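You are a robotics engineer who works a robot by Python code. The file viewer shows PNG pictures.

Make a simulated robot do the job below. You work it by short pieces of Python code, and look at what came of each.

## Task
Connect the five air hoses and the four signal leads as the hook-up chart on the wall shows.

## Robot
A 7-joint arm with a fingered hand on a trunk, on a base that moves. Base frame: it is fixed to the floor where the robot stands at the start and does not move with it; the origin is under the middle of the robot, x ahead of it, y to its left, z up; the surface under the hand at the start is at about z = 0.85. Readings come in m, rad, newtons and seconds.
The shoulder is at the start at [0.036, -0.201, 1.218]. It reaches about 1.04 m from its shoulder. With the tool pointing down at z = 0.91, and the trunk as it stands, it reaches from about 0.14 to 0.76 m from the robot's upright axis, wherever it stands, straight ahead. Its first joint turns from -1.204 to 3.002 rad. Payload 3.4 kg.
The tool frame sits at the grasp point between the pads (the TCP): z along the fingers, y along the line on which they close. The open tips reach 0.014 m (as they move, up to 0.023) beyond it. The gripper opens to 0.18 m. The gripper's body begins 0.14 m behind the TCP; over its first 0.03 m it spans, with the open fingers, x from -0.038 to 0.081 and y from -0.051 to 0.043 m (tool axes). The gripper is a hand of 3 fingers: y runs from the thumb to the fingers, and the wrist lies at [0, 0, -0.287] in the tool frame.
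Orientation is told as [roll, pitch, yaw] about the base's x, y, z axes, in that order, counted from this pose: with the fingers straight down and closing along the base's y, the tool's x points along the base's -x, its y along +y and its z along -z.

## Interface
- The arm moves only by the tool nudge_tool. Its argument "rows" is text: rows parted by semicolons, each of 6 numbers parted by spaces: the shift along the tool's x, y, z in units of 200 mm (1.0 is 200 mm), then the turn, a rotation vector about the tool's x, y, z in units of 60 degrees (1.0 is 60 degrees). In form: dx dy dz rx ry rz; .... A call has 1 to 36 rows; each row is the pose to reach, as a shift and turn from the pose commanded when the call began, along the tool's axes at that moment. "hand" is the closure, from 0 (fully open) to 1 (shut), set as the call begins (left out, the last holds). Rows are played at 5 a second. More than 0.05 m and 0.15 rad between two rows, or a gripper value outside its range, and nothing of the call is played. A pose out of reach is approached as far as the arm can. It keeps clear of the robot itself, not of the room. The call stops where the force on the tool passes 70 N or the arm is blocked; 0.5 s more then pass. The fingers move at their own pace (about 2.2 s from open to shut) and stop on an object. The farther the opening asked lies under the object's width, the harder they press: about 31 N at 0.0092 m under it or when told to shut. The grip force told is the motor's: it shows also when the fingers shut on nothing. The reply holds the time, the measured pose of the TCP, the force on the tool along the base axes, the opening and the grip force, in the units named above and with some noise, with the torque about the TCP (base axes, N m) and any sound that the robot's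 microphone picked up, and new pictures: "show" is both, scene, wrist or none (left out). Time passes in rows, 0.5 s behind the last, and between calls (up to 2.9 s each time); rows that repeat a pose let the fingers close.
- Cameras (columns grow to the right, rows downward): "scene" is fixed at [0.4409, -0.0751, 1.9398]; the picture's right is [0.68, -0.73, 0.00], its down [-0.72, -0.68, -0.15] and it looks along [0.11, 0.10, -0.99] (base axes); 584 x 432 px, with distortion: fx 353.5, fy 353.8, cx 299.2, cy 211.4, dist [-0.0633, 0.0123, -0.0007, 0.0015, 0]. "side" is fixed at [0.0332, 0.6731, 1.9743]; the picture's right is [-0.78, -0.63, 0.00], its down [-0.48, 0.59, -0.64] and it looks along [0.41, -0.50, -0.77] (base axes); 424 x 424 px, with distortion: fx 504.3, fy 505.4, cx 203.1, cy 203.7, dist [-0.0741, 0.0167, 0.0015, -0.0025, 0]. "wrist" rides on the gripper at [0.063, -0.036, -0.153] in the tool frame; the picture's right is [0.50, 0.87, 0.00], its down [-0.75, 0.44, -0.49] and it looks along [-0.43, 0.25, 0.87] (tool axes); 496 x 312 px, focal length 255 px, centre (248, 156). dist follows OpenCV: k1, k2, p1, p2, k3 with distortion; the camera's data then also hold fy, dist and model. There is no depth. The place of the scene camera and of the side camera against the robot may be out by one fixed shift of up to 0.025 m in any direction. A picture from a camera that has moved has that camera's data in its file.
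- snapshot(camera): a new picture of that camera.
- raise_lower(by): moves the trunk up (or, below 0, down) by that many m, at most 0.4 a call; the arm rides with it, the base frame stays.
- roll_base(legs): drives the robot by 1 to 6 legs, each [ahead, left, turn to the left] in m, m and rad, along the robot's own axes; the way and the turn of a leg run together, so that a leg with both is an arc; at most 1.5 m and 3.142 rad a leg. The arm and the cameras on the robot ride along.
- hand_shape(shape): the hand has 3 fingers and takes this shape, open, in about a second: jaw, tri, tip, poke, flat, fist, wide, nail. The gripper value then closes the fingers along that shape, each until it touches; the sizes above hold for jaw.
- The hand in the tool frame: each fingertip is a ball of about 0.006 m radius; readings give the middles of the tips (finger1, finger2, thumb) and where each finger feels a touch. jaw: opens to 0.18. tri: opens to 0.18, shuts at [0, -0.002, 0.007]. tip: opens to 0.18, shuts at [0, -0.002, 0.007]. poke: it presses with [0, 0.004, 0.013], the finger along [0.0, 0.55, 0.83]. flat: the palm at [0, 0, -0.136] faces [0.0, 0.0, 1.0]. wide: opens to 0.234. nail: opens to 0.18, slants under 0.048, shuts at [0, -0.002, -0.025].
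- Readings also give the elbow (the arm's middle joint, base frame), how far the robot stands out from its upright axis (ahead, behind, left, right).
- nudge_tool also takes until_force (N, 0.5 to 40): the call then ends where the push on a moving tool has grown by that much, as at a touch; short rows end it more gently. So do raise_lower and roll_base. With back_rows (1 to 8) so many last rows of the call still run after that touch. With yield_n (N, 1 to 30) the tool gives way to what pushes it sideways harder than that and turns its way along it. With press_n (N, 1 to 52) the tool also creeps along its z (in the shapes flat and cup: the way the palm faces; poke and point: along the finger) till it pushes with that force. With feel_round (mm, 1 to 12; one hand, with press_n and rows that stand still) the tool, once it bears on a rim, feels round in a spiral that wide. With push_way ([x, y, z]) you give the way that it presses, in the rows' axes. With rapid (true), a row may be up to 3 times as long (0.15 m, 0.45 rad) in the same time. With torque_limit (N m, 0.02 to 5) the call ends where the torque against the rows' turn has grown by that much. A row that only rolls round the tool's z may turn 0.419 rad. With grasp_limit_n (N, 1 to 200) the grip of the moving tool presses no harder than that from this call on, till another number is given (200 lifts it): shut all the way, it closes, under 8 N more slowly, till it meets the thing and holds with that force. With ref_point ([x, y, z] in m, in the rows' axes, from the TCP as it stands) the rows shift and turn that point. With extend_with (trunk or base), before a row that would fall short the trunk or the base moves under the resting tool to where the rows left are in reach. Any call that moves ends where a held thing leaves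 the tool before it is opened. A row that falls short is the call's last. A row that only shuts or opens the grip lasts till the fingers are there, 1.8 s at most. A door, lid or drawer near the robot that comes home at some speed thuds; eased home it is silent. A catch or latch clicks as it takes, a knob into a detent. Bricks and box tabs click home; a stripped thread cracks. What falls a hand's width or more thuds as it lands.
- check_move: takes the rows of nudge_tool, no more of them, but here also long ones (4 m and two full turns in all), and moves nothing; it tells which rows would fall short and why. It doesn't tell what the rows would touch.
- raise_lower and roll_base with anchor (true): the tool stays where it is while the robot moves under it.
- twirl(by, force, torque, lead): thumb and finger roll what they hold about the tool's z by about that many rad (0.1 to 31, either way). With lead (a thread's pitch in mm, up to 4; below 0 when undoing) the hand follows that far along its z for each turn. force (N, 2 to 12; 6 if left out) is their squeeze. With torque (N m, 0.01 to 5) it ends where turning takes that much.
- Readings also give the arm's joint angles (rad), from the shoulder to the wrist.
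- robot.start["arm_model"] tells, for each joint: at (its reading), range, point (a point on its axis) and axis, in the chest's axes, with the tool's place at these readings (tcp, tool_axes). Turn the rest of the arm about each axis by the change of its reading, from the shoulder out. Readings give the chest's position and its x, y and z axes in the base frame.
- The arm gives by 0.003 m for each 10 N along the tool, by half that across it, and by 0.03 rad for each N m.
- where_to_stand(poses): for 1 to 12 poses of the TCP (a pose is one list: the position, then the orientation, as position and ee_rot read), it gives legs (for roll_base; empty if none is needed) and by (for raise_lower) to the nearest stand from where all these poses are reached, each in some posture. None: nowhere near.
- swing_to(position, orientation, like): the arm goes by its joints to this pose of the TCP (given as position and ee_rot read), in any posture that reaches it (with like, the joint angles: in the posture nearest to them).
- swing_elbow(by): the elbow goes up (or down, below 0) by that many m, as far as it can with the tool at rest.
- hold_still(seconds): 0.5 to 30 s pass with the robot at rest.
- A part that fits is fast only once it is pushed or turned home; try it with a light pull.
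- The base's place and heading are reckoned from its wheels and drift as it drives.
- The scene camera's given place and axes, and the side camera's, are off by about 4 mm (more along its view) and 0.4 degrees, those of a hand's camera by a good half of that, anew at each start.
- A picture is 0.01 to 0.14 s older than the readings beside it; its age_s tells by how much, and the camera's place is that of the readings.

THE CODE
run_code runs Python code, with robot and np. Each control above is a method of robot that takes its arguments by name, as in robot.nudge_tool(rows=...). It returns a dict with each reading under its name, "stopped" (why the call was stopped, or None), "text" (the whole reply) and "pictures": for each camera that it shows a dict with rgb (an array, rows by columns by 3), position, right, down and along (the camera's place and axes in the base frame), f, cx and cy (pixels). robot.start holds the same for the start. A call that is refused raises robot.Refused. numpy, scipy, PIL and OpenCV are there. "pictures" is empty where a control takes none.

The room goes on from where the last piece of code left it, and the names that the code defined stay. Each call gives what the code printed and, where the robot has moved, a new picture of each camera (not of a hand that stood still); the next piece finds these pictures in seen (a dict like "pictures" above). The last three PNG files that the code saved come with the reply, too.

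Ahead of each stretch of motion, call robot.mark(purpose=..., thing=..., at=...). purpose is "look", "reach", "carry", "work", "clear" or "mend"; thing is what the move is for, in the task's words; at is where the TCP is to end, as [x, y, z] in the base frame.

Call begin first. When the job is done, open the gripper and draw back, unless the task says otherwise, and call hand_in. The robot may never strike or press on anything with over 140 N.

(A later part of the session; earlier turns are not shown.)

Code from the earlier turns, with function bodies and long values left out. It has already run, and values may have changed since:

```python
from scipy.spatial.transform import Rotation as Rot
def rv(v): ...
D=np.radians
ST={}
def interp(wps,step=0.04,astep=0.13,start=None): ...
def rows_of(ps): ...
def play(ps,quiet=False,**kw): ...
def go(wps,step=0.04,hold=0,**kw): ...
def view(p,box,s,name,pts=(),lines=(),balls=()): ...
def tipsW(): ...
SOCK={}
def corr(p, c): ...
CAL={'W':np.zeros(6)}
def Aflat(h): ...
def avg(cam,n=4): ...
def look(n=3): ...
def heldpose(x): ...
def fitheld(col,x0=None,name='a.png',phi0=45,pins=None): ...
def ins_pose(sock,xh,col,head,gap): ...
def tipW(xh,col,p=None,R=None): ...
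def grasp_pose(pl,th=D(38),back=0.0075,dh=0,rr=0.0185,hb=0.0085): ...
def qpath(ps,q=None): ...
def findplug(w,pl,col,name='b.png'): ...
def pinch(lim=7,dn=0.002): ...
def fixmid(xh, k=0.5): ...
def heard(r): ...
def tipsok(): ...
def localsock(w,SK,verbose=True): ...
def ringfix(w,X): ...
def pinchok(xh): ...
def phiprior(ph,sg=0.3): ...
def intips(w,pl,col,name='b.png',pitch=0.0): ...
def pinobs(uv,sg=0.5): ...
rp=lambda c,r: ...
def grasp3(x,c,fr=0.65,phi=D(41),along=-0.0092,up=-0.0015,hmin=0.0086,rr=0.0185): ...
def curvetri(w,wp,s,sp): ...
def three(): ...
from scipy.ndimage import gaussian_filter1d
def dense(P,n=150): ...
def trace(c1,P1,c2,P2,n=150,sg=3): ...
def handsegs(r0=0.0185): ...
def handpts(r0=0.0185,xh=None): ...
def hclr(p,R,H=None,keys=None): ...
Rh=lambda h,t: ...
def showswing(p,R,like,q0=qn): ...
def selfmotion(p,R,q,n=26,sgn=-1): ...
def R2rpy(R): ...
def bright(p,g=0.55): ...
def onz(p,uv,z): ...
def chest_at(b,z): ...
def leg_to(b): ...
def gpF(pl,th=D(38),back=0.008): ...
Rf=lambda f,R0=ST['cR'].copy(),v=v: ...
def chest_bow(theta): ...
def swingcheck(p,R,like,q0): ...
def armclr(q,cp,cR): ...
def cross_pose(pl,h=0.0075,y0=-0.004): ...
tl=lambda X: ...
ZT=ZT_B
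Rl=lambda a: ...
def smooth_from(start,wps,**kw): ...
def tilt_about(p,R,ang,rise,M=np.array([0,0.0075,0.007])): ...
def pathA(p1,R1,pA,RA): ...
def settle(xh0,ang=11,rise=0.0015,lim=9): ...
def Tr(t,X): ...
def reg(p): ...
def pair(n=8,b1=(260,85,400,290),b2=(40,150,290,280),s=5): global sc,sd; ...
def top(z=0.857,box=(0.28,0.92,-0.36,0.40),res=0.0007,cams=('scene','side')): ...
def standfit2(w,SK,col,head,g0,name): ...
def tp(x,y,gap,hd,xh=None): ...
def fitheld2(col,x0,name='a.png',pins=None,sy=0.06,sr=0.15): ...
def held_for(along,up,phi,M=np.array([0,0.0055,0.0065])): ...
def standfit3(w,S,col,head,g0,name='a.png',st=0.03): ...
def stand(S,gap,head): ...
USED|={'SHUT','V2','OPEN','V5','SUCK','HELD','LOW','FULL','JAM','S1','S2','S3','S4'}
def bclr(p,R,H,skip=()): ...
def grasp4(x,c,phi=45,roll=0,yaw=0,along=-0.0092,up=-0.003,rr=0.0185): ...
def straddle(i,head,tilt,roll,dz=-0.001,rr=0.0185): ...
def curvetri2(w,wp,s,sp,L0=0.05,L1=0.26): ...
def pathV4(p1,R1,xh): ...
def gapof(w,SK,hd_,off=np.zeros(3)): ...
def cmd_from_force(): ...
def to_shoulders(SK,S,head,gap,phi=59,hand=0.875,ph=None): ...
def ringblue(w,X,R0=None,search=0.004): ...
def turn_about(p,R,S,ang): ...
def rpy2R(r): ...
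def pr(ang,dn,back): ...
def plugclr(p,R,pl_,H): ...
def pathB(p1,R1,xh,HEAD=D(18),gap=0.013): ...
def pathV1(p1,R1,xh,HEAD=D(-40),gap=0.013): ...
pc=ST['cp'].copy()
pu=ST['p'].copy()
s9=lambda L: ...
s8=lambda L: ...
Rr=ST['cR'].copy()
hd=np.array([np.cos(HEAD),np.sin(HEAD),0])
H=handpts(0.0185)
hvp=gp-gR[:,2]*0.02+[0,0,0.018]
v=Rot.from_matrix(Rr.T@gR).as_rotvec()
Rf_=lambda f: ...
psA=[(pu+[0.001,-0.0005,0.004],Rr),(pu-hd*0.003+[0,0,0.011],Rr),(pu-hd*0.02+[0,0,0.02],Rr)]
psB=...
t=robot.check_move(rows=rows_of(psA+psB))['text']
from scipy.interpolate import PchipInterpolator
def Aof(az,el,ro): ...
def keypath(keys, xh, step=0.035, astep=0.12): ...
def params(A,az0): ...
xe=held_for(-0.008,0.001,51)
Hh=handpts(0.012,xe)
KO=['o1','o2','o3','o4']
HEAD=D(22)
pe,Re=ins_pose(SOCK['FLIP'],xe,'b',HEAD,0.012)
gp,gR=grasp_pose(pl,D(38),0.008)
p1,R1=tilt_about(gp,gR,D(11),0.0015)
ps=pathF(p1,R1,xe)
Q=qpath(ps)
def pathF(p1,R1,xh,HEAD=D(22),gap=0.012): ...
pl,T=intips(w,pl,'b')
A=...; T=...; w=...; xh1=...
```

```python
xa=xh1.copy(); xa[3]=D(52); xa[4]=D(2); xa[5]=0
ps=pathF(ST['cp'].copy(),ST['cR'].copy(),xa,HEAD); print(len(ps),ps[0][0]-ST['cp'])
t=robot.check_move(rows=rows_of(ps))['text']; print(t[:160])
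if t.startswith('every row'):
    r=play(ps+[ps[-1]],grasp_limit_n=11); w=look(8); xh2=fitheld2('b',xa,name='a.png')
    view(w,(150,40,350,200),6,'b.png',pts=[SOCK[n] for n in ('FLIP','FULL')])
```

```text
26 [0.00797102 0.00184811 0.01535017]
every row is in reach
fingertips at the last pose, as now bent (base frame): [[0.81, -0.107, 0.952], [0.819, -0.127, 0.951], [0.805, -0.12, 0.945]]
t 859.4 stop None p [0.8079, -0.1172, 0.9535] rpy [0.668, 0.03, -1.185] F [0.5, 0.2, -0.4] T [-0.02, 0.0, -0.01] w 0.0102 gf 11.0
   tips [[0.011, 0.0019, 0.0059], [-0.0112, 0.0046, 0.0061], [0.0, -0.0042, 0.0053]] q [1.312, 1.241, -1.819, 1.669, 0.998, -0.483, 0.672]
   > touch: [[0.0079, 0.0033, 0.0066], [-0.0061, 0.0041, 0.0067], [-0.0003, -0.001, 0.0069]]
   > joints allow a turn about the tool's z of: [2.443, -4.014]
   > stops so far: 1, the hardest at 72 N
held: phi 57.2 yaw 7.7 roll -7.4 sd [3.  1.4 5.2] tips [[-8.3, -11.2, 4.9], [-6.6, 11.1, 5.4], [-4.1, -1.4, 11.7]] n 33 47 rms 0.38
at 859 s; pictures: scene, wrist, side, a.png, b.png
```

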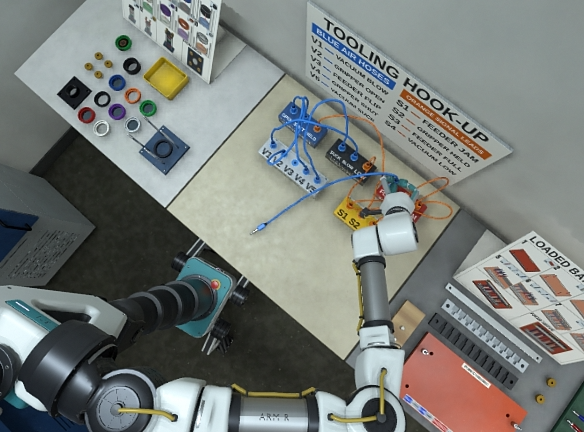

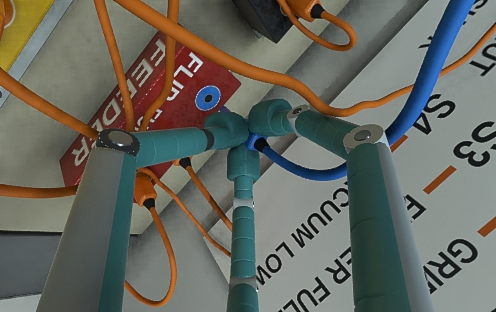

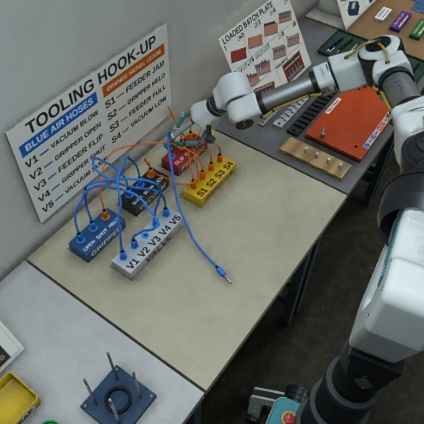

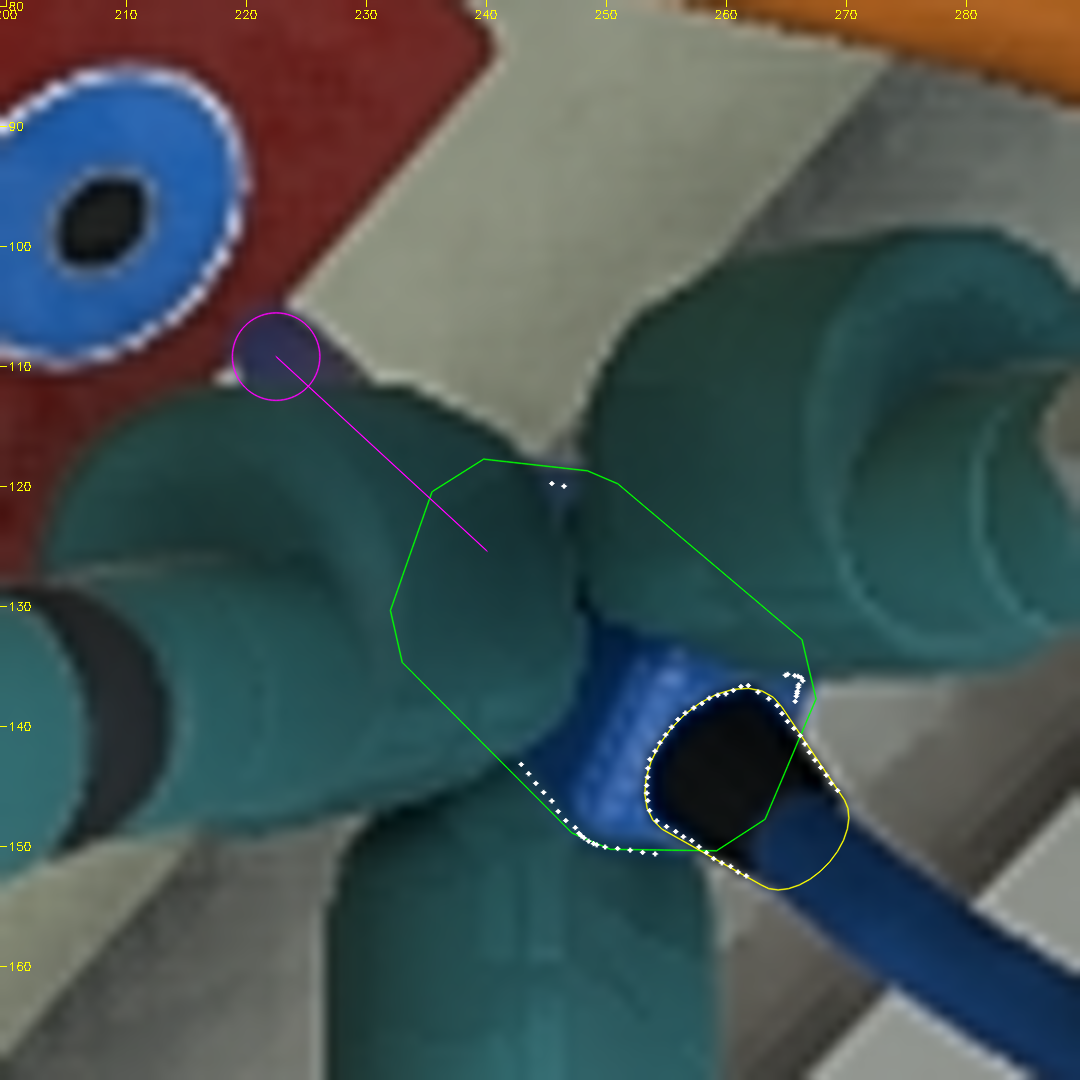

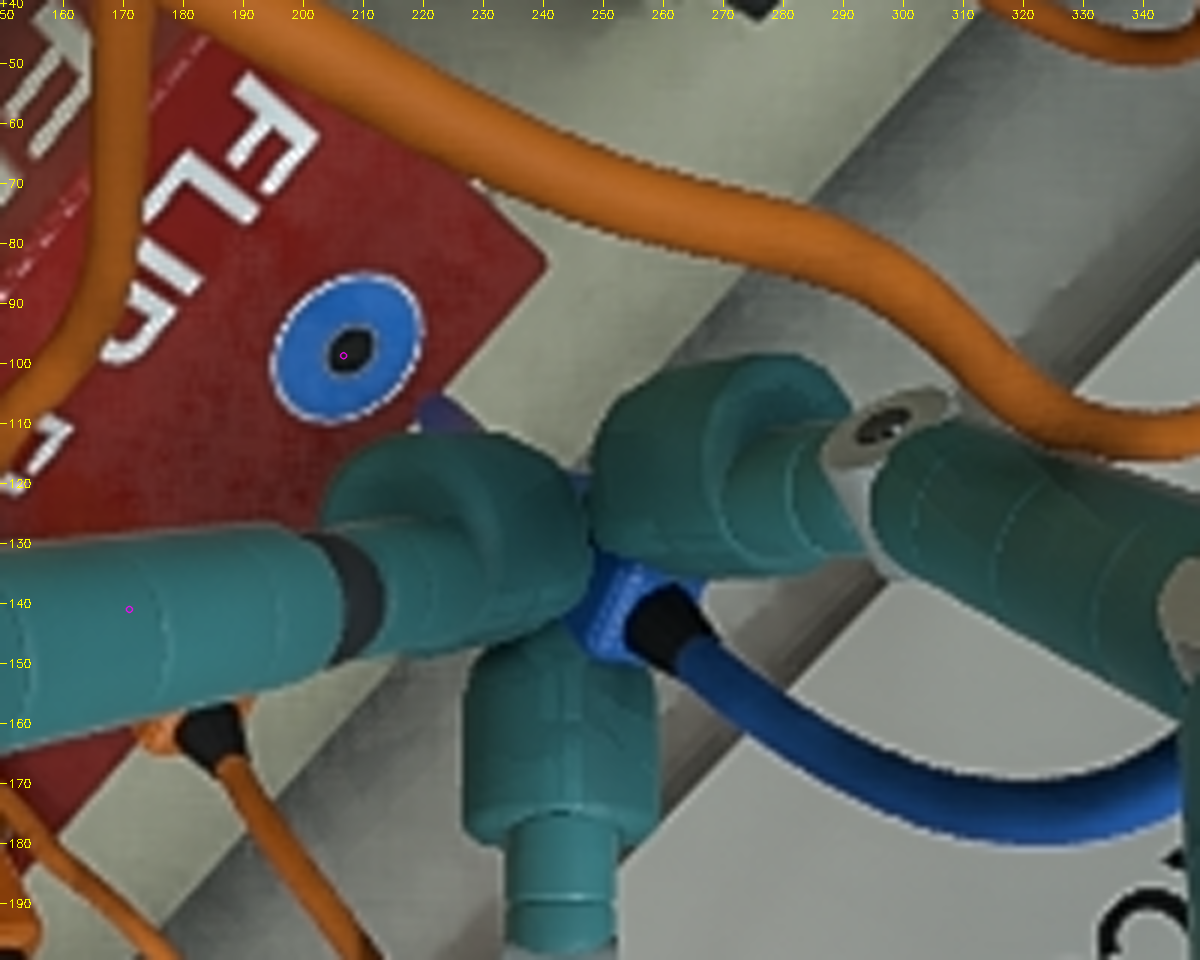

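```python
print(ST['p'],ps[-1][0],np.degrees(Rot.from_matrix(ST['R']@ps[-1][1].T).as_rotvec()))
w=look(12); view(w,(205,95,240,122),28,'c.png'); print(ST['p'])
xx=fitheld2('b',xh2,pins=pinobs(np.array([222.2,108.9]),0.15),sy=0.2,sr=0.15); xf=fixmid(xx)
S=localsock(w,'FLIP'); o=ringfix(w,S); print((S-SOCK['FLIP'])*1e3,(o[0]-SOCK['FLIP'])*1e3,o[1])
print('tip now',((tipW(xf,'b')-S)*1e3).round(1),'axis',(ST['R']@heldpose(xf)[1][:,0]).round(3),'plug up',(ST['R']@heldpose(xf)[1][:,2]).round(3))
for hd_ in (22,28):
    for g in (0.004,-0.018):
        p,R=ins_pose(S,xf,'b',D(hd_),g); Hh=handpts(0.012,xf)
        print(hd_,g,p.round(4),np.degrees(Rot.from_matrix(R@ST['R'].T).as_rotvec()).round(1),{k:v for k,v in hclr(p,R,Hh).items() if v[0]<15},bclr(p,R,Hh))
```

```text
[ 0.80744319 -0.11703839  0.95448555] [ 0.8090283  -0.1212142   0.95393323] [-0.19067272 -0.29054807  0.0899657 ]
[ 0.80744319 -0.11703839  0.95448555]
held: phi 56.9 yaw 7.4 roll -5.5 sd [0.2 0.2 2.5] tips [[-8.6, -11.2, 5.5], [-7.0, 11.1, 5.3], [-4.4, -1.2, 12.0]] n 31 47 rms 0.32
  ring FLIP [-0.2  1.1  0.3] 11.26 72
[-0.18665863  1.07060073  0.26411   ] [-0.18535678  1.07686769  0.26411   ] 122
tip now [ 7.1  2.1 12.5] axis [ 0.124 -0.057 -0.991] plug up [-0.884 -0.46  -0.085]
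22 0.004 [ 0.8066 -0.1212  0.9475] [ 3.6  7.  -5.2] {'o4': (-4, 'f1m'), 'o2': (2, 'thm'), 'o1': (10, 'f2m')} {'R': (2, 'pin')}
22 -0.018 [ 0.8066 -0.1212  0.9255] [ 3.6  7.  -5.2] {'o4': (-3, 'f1p'), 'o3': (4, 'thm'), 'o2': (-1, 'thm'), 'o1': (0, 'thp')} {'R': (-3, 'pin'), 'FULL': (9, 'f2b')}
28 0.004 [ 0.8071 -0.1223  0.9475] [3.2 7.2 0.8] {'o4': (-2, 'f1m'), 'o2': (1, 'thm'), 'o1': (9, 'f2m')} {'R': (2, 'pin')}
28 -0.018 [ 0.8071 -0.1223  0.9255] [3.2 7.2 0.8] {'o4': (0, 'f1p'), 'o3': (0, 'thm'), 'o2': (0, 'thm'), 'o1': (-7, 'thp')} {'R': (-3, 'pin'), 'FULL': (10, 'f2b')}
at 859 s; pictures: c.png, a.png
```

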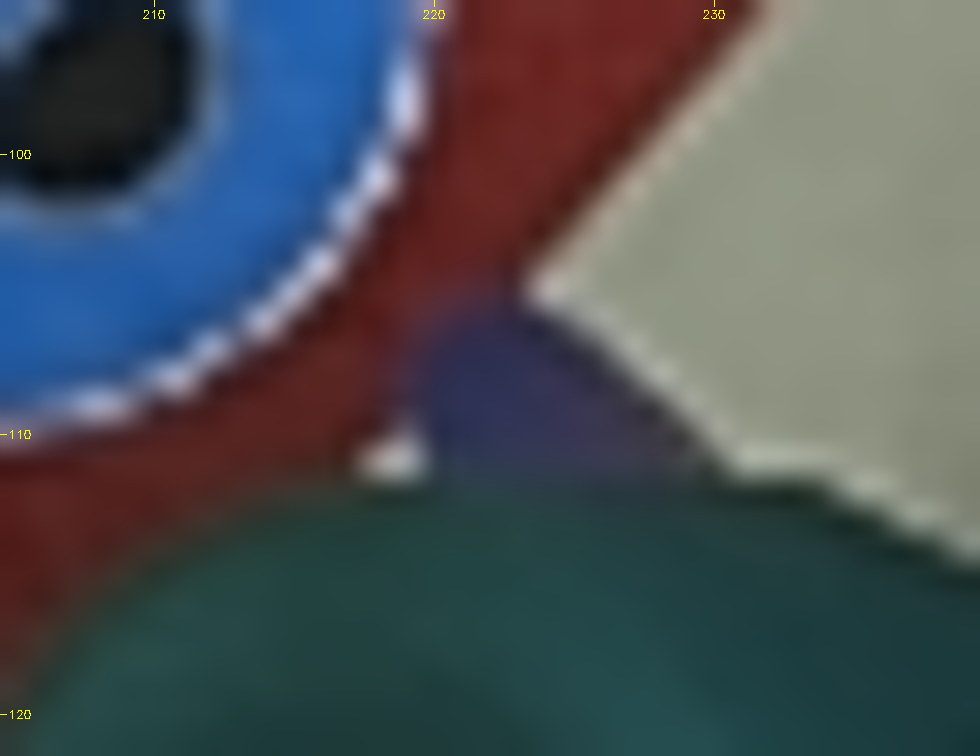

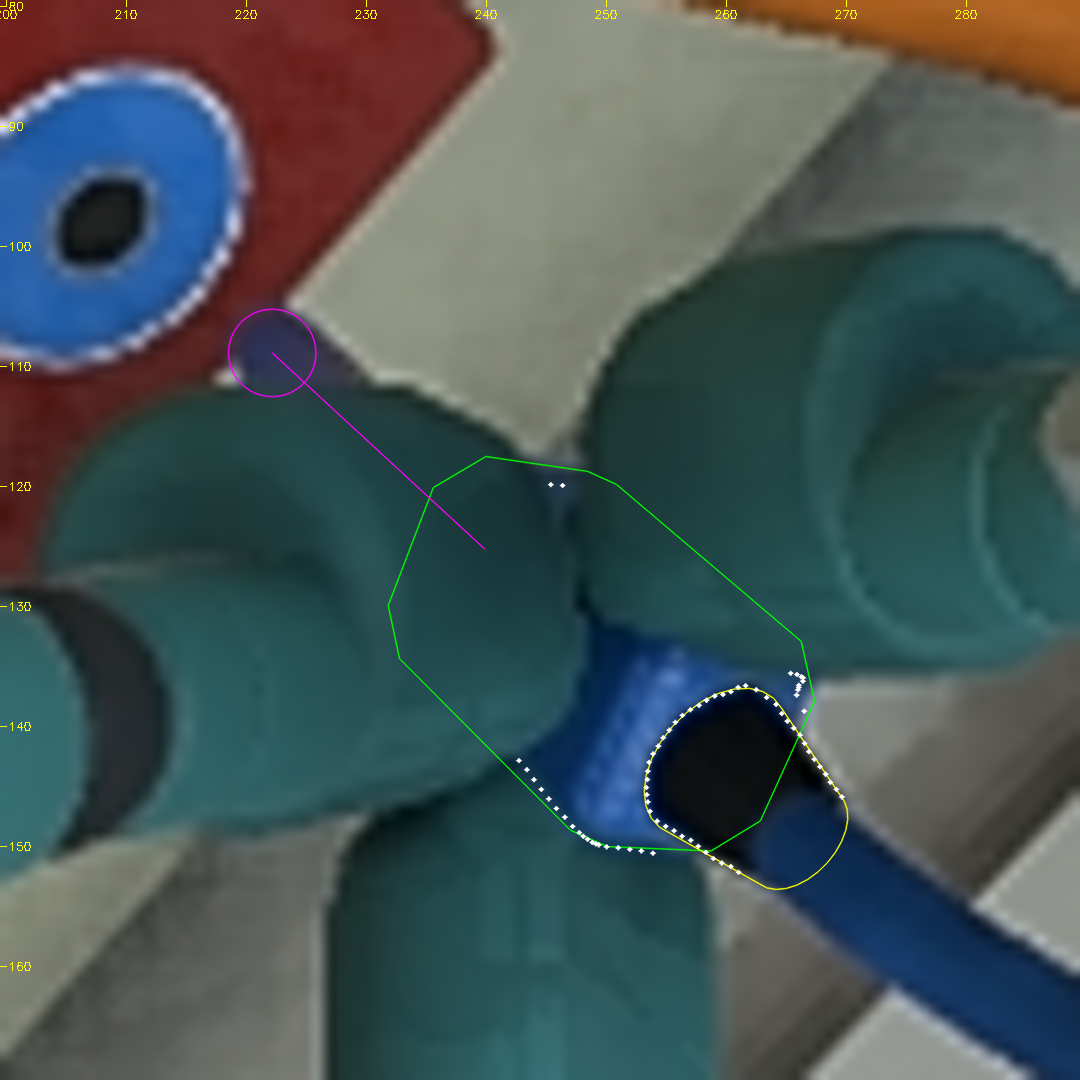

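```python
HEAD=D(25); p,R=ins_pose(S+[-0.0005,0.0,0],xf,'b',HEAD,0.0038)
robot.mark(purpose='carry',thing='air hose, right plug to FEEDER FLIP',at=ins_pose(S,xf,'b',HEAD,-0.014)[0].tolist())
r=play(interp([(p,R)],0.006,0.07),grasp_limit_n=10); w=look(10)
xh3=fitheld2('b',xx,sy=0.3,sr=0.2); xf=fixmid(xh3); S=localsock(w,'FLIP'); o=ringfix(w,S); print((S-SOCK['FLIP'])*1e3,(o[0]-SOCK['FLIP'])*1e3,o[1]); S=o[0]
print('tip now',((tipW(xf,'b')-S)*1e3).round(1),'axis',(ST['R']@heldpose(xf)[1][:,0]).round(3))
view(w,(200,92,245,127),22,'c.png',pts=[S])
```

```text
t 860.6 stop None p [0.8076, -0.1226, 0.9475] rpy [0.571, 0.132, -1.226] F [0.4, -0.1, 0.2] T [-0.02, -0.03, 0.01] w 0.0098 gf 10.3
   tips [[0.0109, 0.0014, 0.0062], [-0.0096, 0.0041, 0.0064], [0.0, -0.0042, 0.0053]] q [1.377, 1.203, -1.826, 1.585, 1.347, -0.559, 0.456]
   > touch: [[0.0082, 0.003, 0.0054], [-0.0057, 0.0047, 0.0069], [-0.0007, -0.0011, 0.0073]]
   > joints allow a turn about the tool's z of: [2.618, -3.491]
   > stops so far: 1, the hardest at 72 N
held: phi 55.6 yaw 8.4 roll -1.6 sd [3.  1.4 3.7] tips [[-7.4, -10.3, 5.4], [-5.8, 10.2, 3.6], [-3.5, -0.1, 10.8]] n 30 47 rms 0.26
  ring FLIP [-0.8  0.9 -0.1] 11.16 48
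[-0.76839304  0.89506241 -0.14223824] [-0.74258217  0.88204265 -0.14223824] 87
tip now [-0.4 -2.3  3.4] axis [-0.019 -0.026 -0.999]
at 861 s; pictures: scene, wrist, side, a.png, c.png
```

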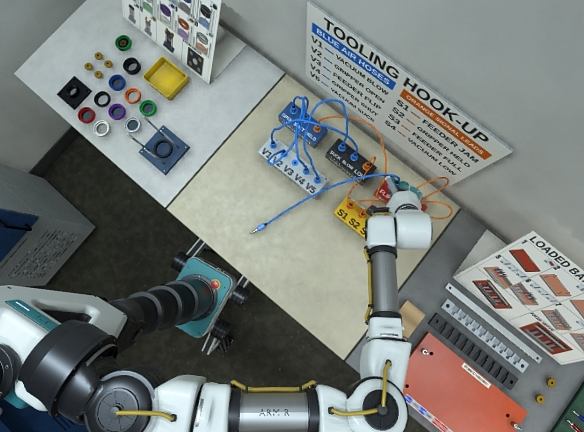

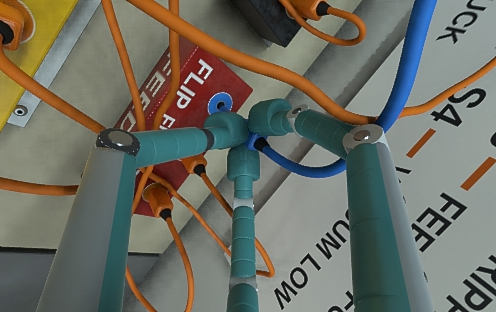

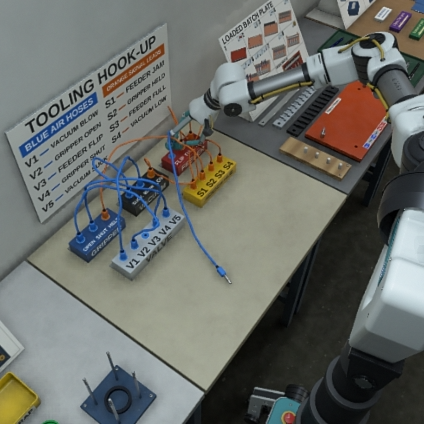

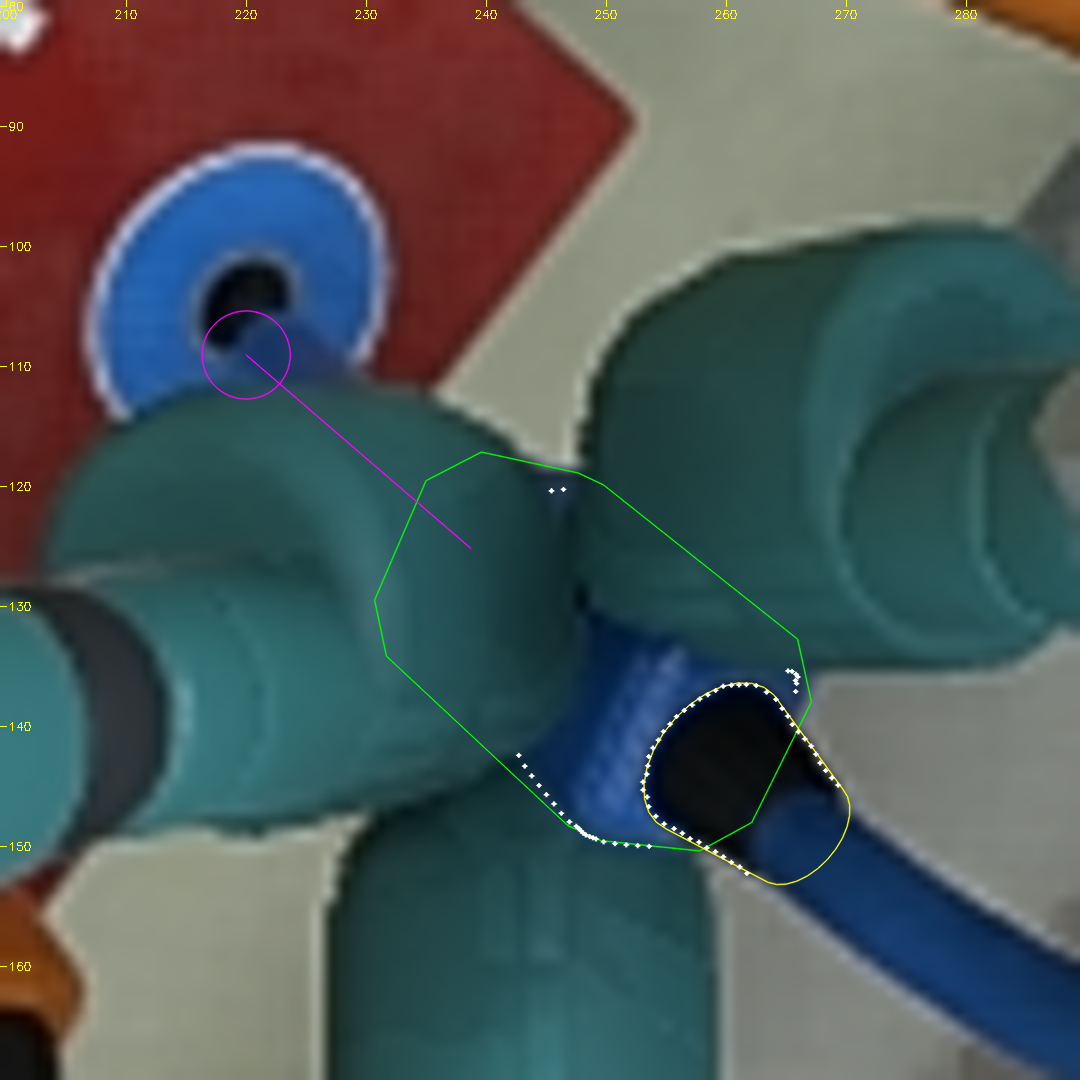

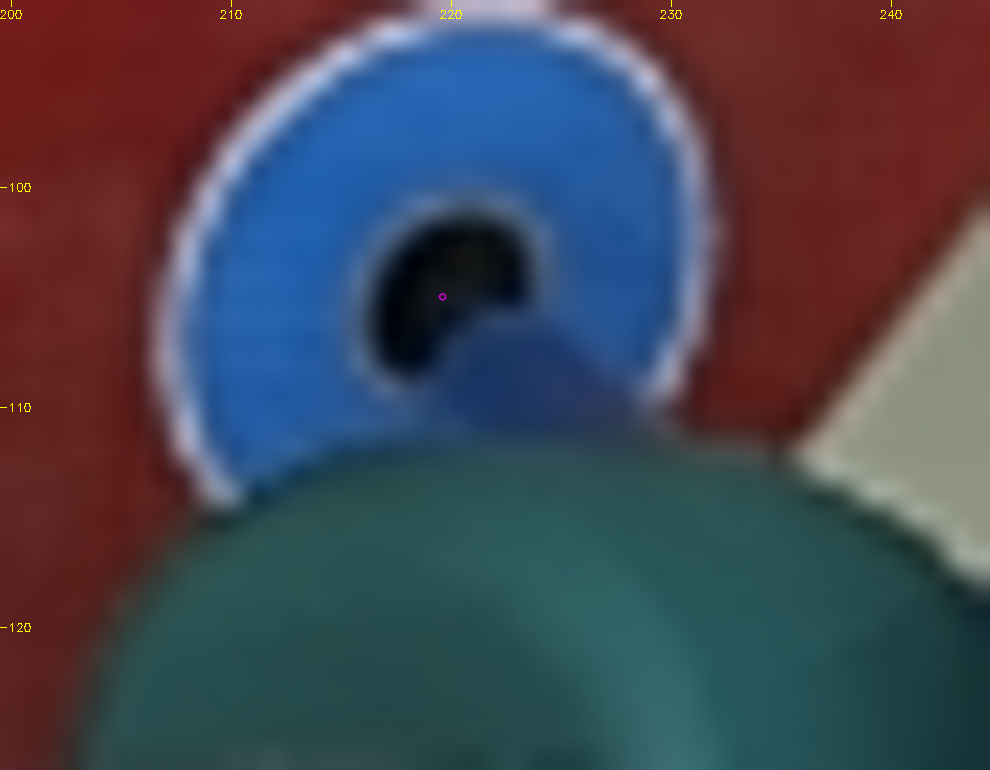

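```python
xx=fitheld2('b',xx,pins=pinobs(np.array([222.5,109.1]),0.15),sy=0.3,sr=0.15); xf=fixmid(xx); e=(tipW(xf,'b')-S); print('tip',(e*1e3).round(1),((tipW(xx,'b')-S)*1e3).round(1),(ST['R']@heldpose(xf)[1][:,0]).round(3))
if np.linalg.norm(e[:2])<0.003:
    p0,R0=ST['cp'].copy(),ST['cR'].copy(); e2=np.r_[-e[:2],0]
    robot.mark(purpose='work',thing='air hose plug into FEEDER FLIP',at=(p0+e2-[0,0,0.021]).tolist())
    r=play([(p0+e2-[0,0,dz],R0) for dz in (0.0015,0.0055,0.0095,0.0135,0.0175,0.021)],until_force=5); print(heard(r))
    w=look(8); S2=localsock(w,'FLIP'); o=ringfix(w,S); print(o and ((o[0]-S)*1e3,o[1])); S2=o[0] if o and o[1]>25 else S
    xs,c,A=standfit3(w,S2,'b',HEAD,0.018,name='b.png')
```

```text
held: phi 57.8 yaw 7.9 roll -3.5 sd [0.2 0.2 2.4] tips [[-7.4, -10.4, 5.3], [-5.9, 10.2, 4.2], [-3.7, -0.2, 11.2]] n 35 47 rms 0.27
tip [ 1.4 -1.   3.6] [ 0.8 -0.9  4.1] [ 0.015 -0.003 -1.   ]
t 863.2 stop stopped in row 6: the force on the tool changed by as much as was asked; the commanded pose now lies on the row's line, as far along as the tool got p [0.8064, -0.124, 0.9302] rpy [0.575, 0.133, -1.225] F [1.4, -0.4, 1.6] T [0.0, 0.04, -0.01] w 0.0097 gf 10.2
   tips [[0.0109, 0.0014, 0.0062], [-0.0106, 0.0052, 0.0068], [-0.0001, -0.003, 0.0049]] q [1.34, 1.192, -1.824, 1.564, 1.337, -0.522, 0.457]
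   > touch: [[0.0082, 0.0034, 0.0057], [-0.0055, 0.0047, 0.0065], [0.0004, 0.0002, 0.0066]]
   > joints allow a turn about the tool's z of: [2.618, -3.491]
   > stops so far: 1, the hardest at 72 N
   > stopped in row 6: the force on the tool changed by as much as was asked; the commanded pose now lies on the row's line, as far along as the tool got
[]
  ring FLIP [-0.2  0.2 -0. ] 11.17 35
  ring FULL [-0.3 -0.1 -0.1] 11.02 31
(array([ 0.61691528, -0.67848299,  0.        ]), 65)
gap mm 17.6 head/tilt [35.7  1.  -0.7] rms 0.27 tips [[-8.0, -11.9, 4.4], [-7.0, 9.8, 7.0], [-5.5, -2.8, 11.7]]
at 863 s; pictures: scene, wrist, side, a.png, b.png
```

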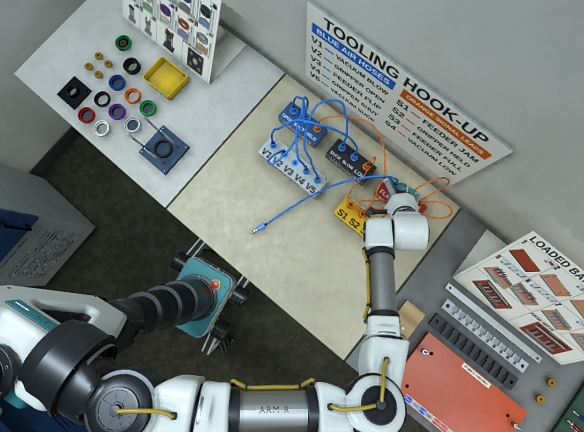

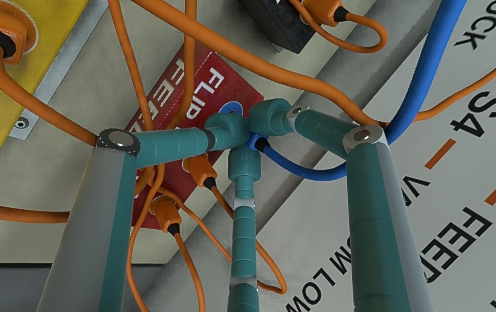

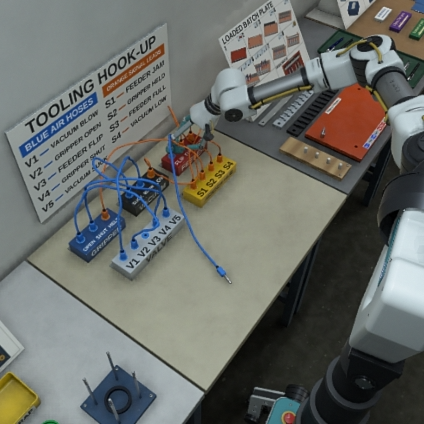

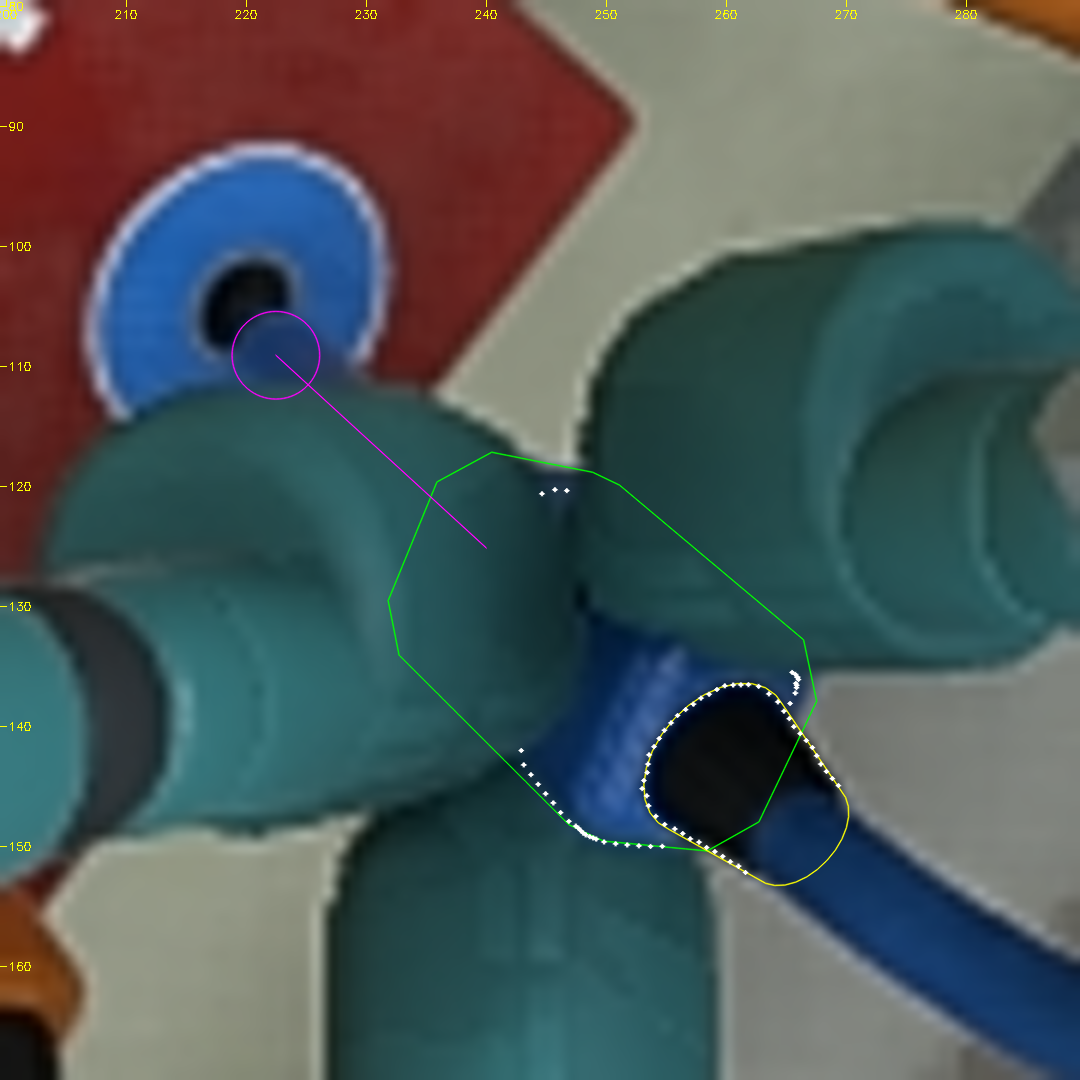

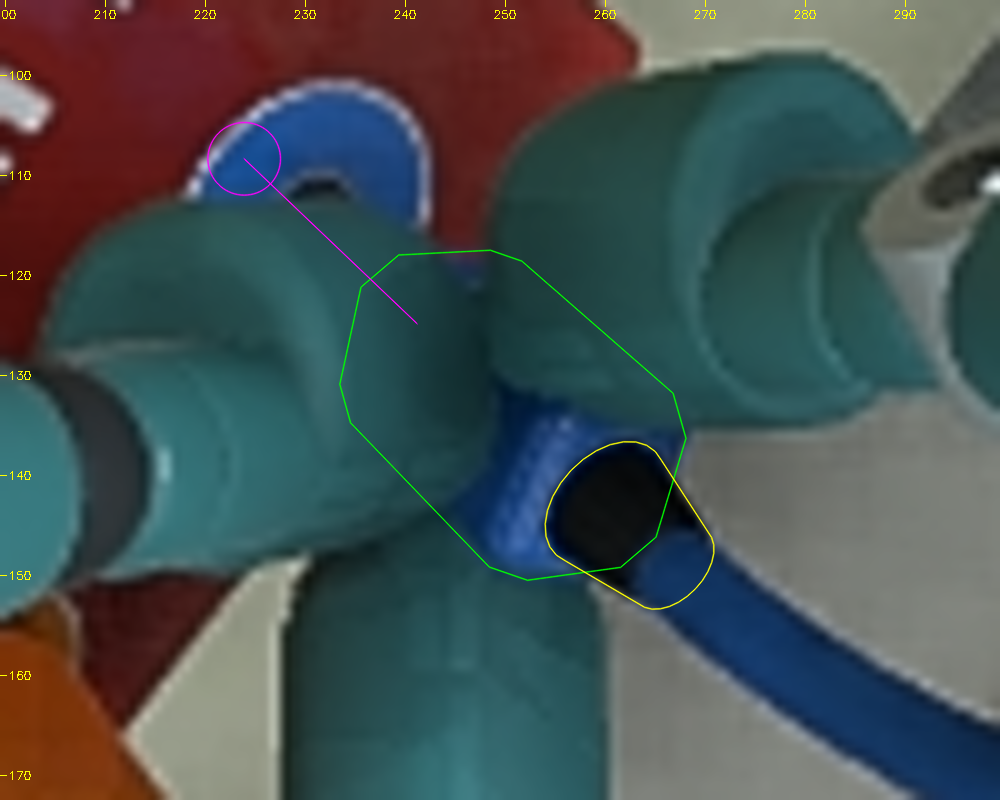

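```python
p0,R0=ST['cp'].copy(),ST['cR'].copy(); hd=np.array([np.cos(HEAD),np.sin(HEAD),0])
r=play([(p0+hd*min(0.001,dz*0.3)+[0,0,-dz],R0) for dz in (0.003,0.006,0.009,0.012)],until_force=10,grasp_limit_n=12); print(heard(r))
w=look(8); o=ringfix(w,S2); S2=o[0] if o and o[1]>25 else S2
xs,c,A=standfit3(w,S2,'b',HEAD,0.013,name='b.png')
if 0.008<xs[0]<0.0155:
    robot.mark(purpose='work',thing='air hose plug: press home in FEEDER FLIP',at=(S2+[-0.008,-0.004,0.035]).tolist())
    HEAD=D(20); S,xs,c,A,M=to_shoulders('FLIP',S2,HEAD,xs[0],ph=D(28))
```

```text
t 864.4 stop None p [0.8085, -0.1231, 0.9224] rpy [0.579, 0.132, -1.224] F [-0.9, -0.4, 7.6] T [-0.03, -0.05, -0.01] w 0.0099 gf 11.8
   tips [[0.0109, 0.0014, 0.0062], [-0.0088, 0.0054, 0.0069], [-0.0001, -0.0023, 0.0048]] q [1.323, 1.178, -1.824, 1.546, 1.328, -0.503, 0.463]
   > touch: [[0.0082, 0.002, 0.0055], [-0.0056, 0.005, 0.0076], [0.0014, 0.0018, 0.0058]]
   > joints allow a turn about the tool's z of: [2.618, -3.491]
   > stops so far: 1, the hardest at 72 N
[]
gap mm 11.9 head/tilt [39.9 -1.3  0.2] rms 0.27 tips [[-6.4, -11.6, 3.7], [-5.1, 8.2, 6.9], [-3.9, -2.9, 10.9]]
t 865.8 stop None p [0.8091, -0.1203, 0.9411] rpy [0.532, 0.005, -1.226] F [-0.4, -0.9, -0.6] T [0.0, -0.01, -0.01] w 0.0231 gf 0.0
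   tips [[0.0153, 0.0076, 0.0071], [-0.0159, 0.0088, 0.0079], [-0.0002, -0.0185, 0.0074]] q [1.361, 1.169, -1.826, 1.611, 1.131, -0.654, 0.606]
   > joints allow a turn about the tool's z of: [2.443, -3.84]
   > stops so far: 1, the hardest at 72 N
  ring FLIP [ 0.1 -0.2 -0.1] 11.16 37
(array([ 0.04387117, -0.0638616 ,  0.        ]), 61)
gap mm 8.3 head/tilt [24.9 -0.3  3.9] rms 2.26 tips [[-28.6, -16.2, 0.0], [-29.1, 15.0, 1.5], [-13.9, -2.5, 22.8]]
tips mid: above rear 15.8  ahead 1.1  left 0.0
at 866 s; pictures: scene, wrist, side, b.png, a.png
```

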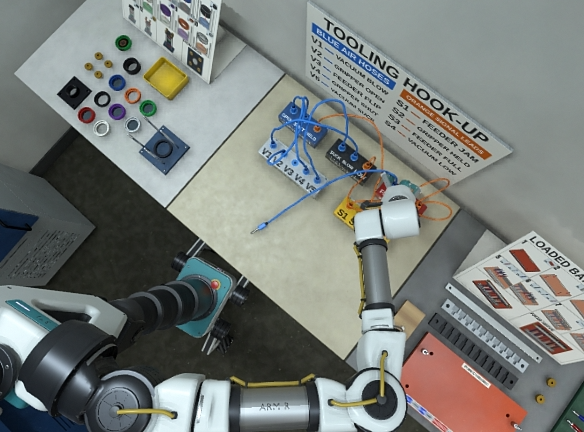

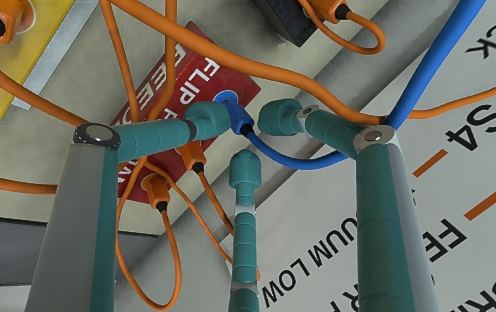

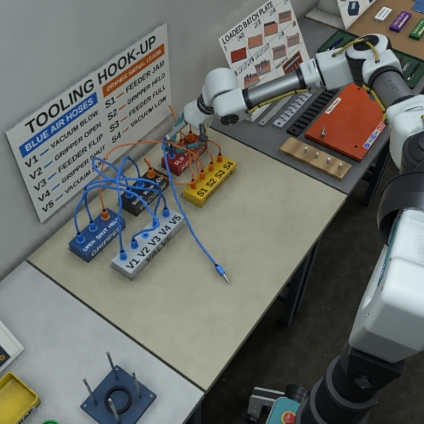

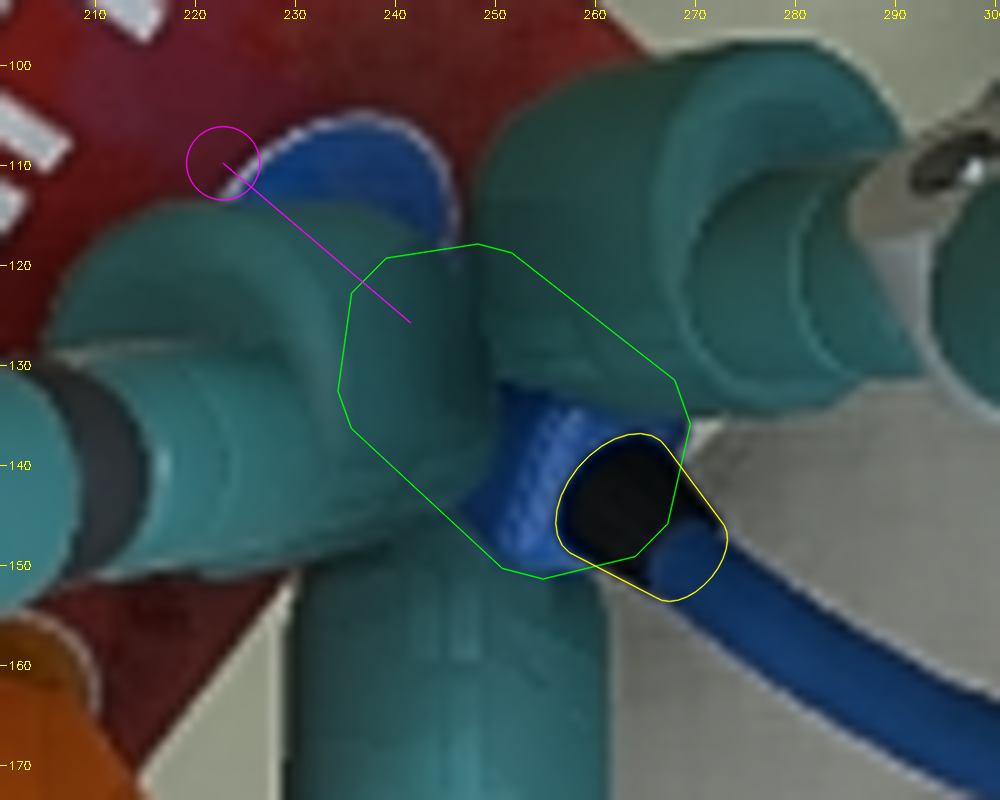

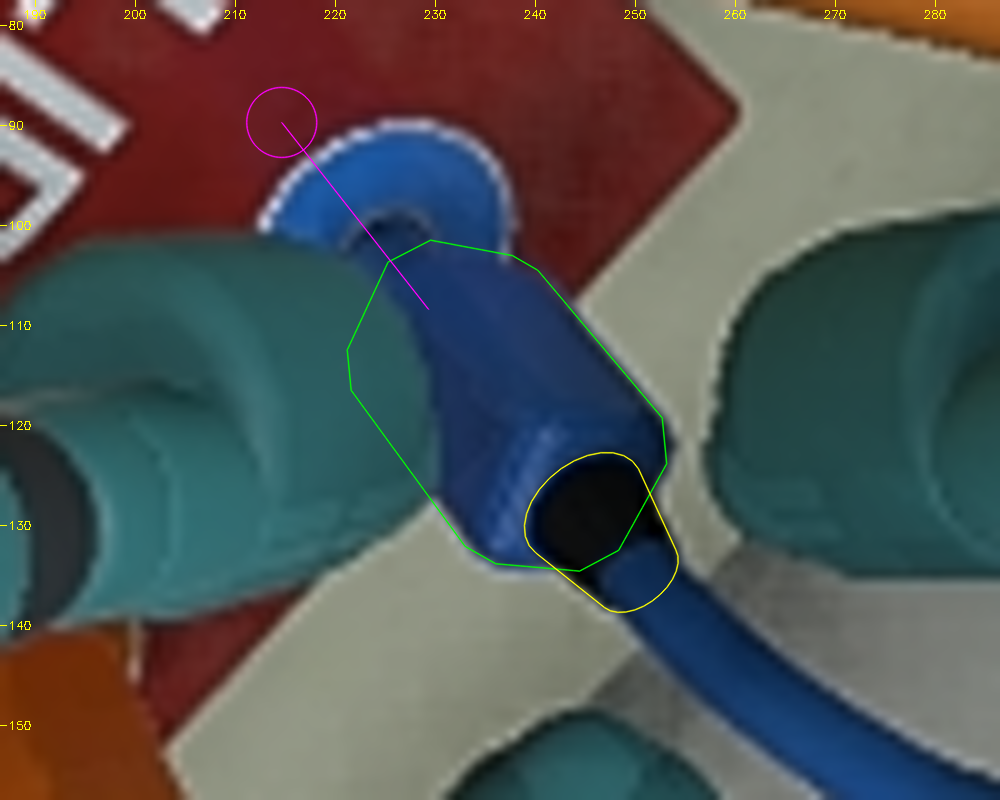

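```python
p0,Rr=ST['cp'].copy(),ST['cR'].copy(); hd=np.array([np.cos(HEAD),np.sin(HEAD),0]); p1=p0+hd*0.0003+Rr[:,0]*0.0005-[0,0,0.0015]; print(p0)
r=play([(p1,Rr)]*2,hand=0.968,grasp_limit_n=10); 
r=go([(p1-[0,0,0.005],Rr,0.005),(p1-hd*0.002-[0,0,0.012],Rr,0.0035),(p1-hd*0.004-[0,0,p1[2]-0.9142],Rr,0.0035)],until_force=21); print(heard(r)); pc=ST['cp'].copy()
w=look(8); view(w,(200,80,300,180),9,'a.png')
```

```text
[ 0.80970706 -0.12146456  0.94151405]
t 867.8 stop None p [0.8087, -0.1196, 0.9406] rpy [0.53, 0.001, -1.226] F [0.6, -0.5, 0.8] T [0.02, 0.0, 0.0] w 0.0084 gf 9.0
   tips [[0.0067, 0.003, 0.0069], [-0.0071, 0.0031, 0.0073], [0.0002, -0.0057, 0.0058]] q [1.36, 1.168, -1.826, 1.613, 1.126, -0.654, 0.609]
   > touch: [[0.0033, 0.0034, 0.0084], [-0.0042, 0.0028, 0.0082], [0.0043, -0.0069, 0.0117]]
   > joints allow a turn about the tool's z of: [2.443, -3.84]
   > stops so far: 1, the hardest at 72 N
t 870.1 stop None p [0.8064, -0.1209, 0.9245] rpy [0.548, 0.002, -1.227] F [-1.0, -1.6, 19.7] T [0.08, -0.15, 0.05] w 0.0079 gf 5.1
   tips [[0.0083, 0.0063, 0.0075], [-0.0078, 0.0068, 0.0082], [-0.0002, -0.0008, 0.0026]] q [1.312, 1.159, -1.822, 1.587, 1.091, -0.6, 0.63]
   > touch: [[0.006, 0.0068, 0.0107], [-0.0054, 0.0065, 0.0101], [-0.0003, -0.0001, 0.0087]]
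   > joints allow a turn about the tool's z of: [2.443, -3.84]
   > heard: snap
   > stops so far: 1, the hardest at 72 N
['heard: snap']
at 870 s; pictures: scene, wrist, side, a.png
```

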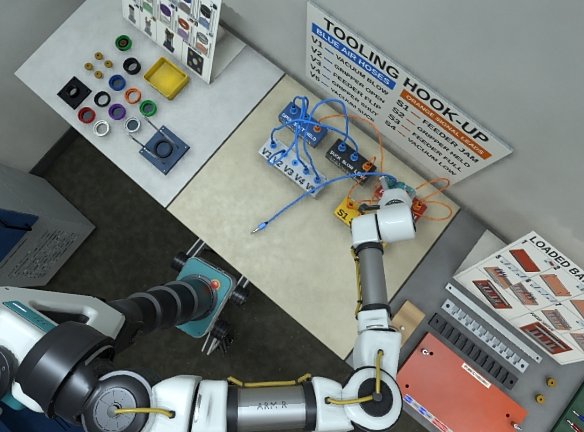

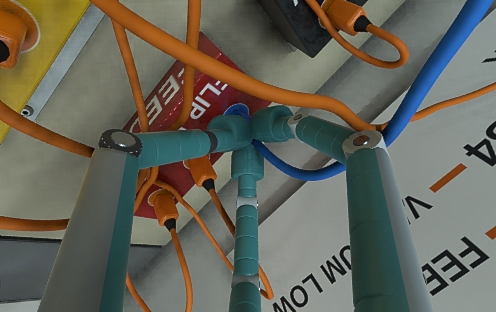

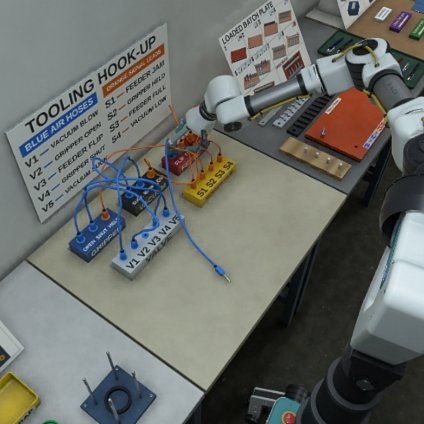

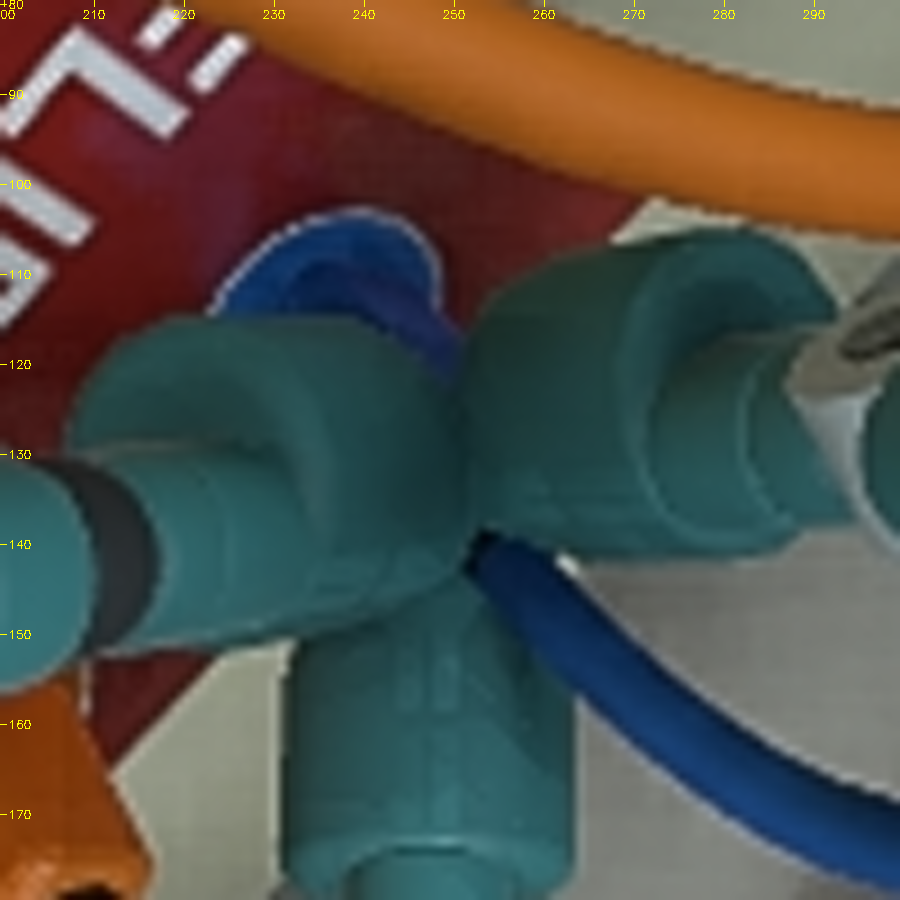

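```python
USED.add('FLIP'); pu=ST['p'].copy()
sc=reg(corr(avg('scene',12),CAL['SC'])); sd=reg(corr(avg('side',12),CAL['SD'])); ST['scene'],ST['side']=sc,sd
view(sc,(240,150,420,250),6,'a.png'); view(sd,(140,110,250,295),6,'b.png')
```

```text
at 870 s; pictures: a.png, b.png
```

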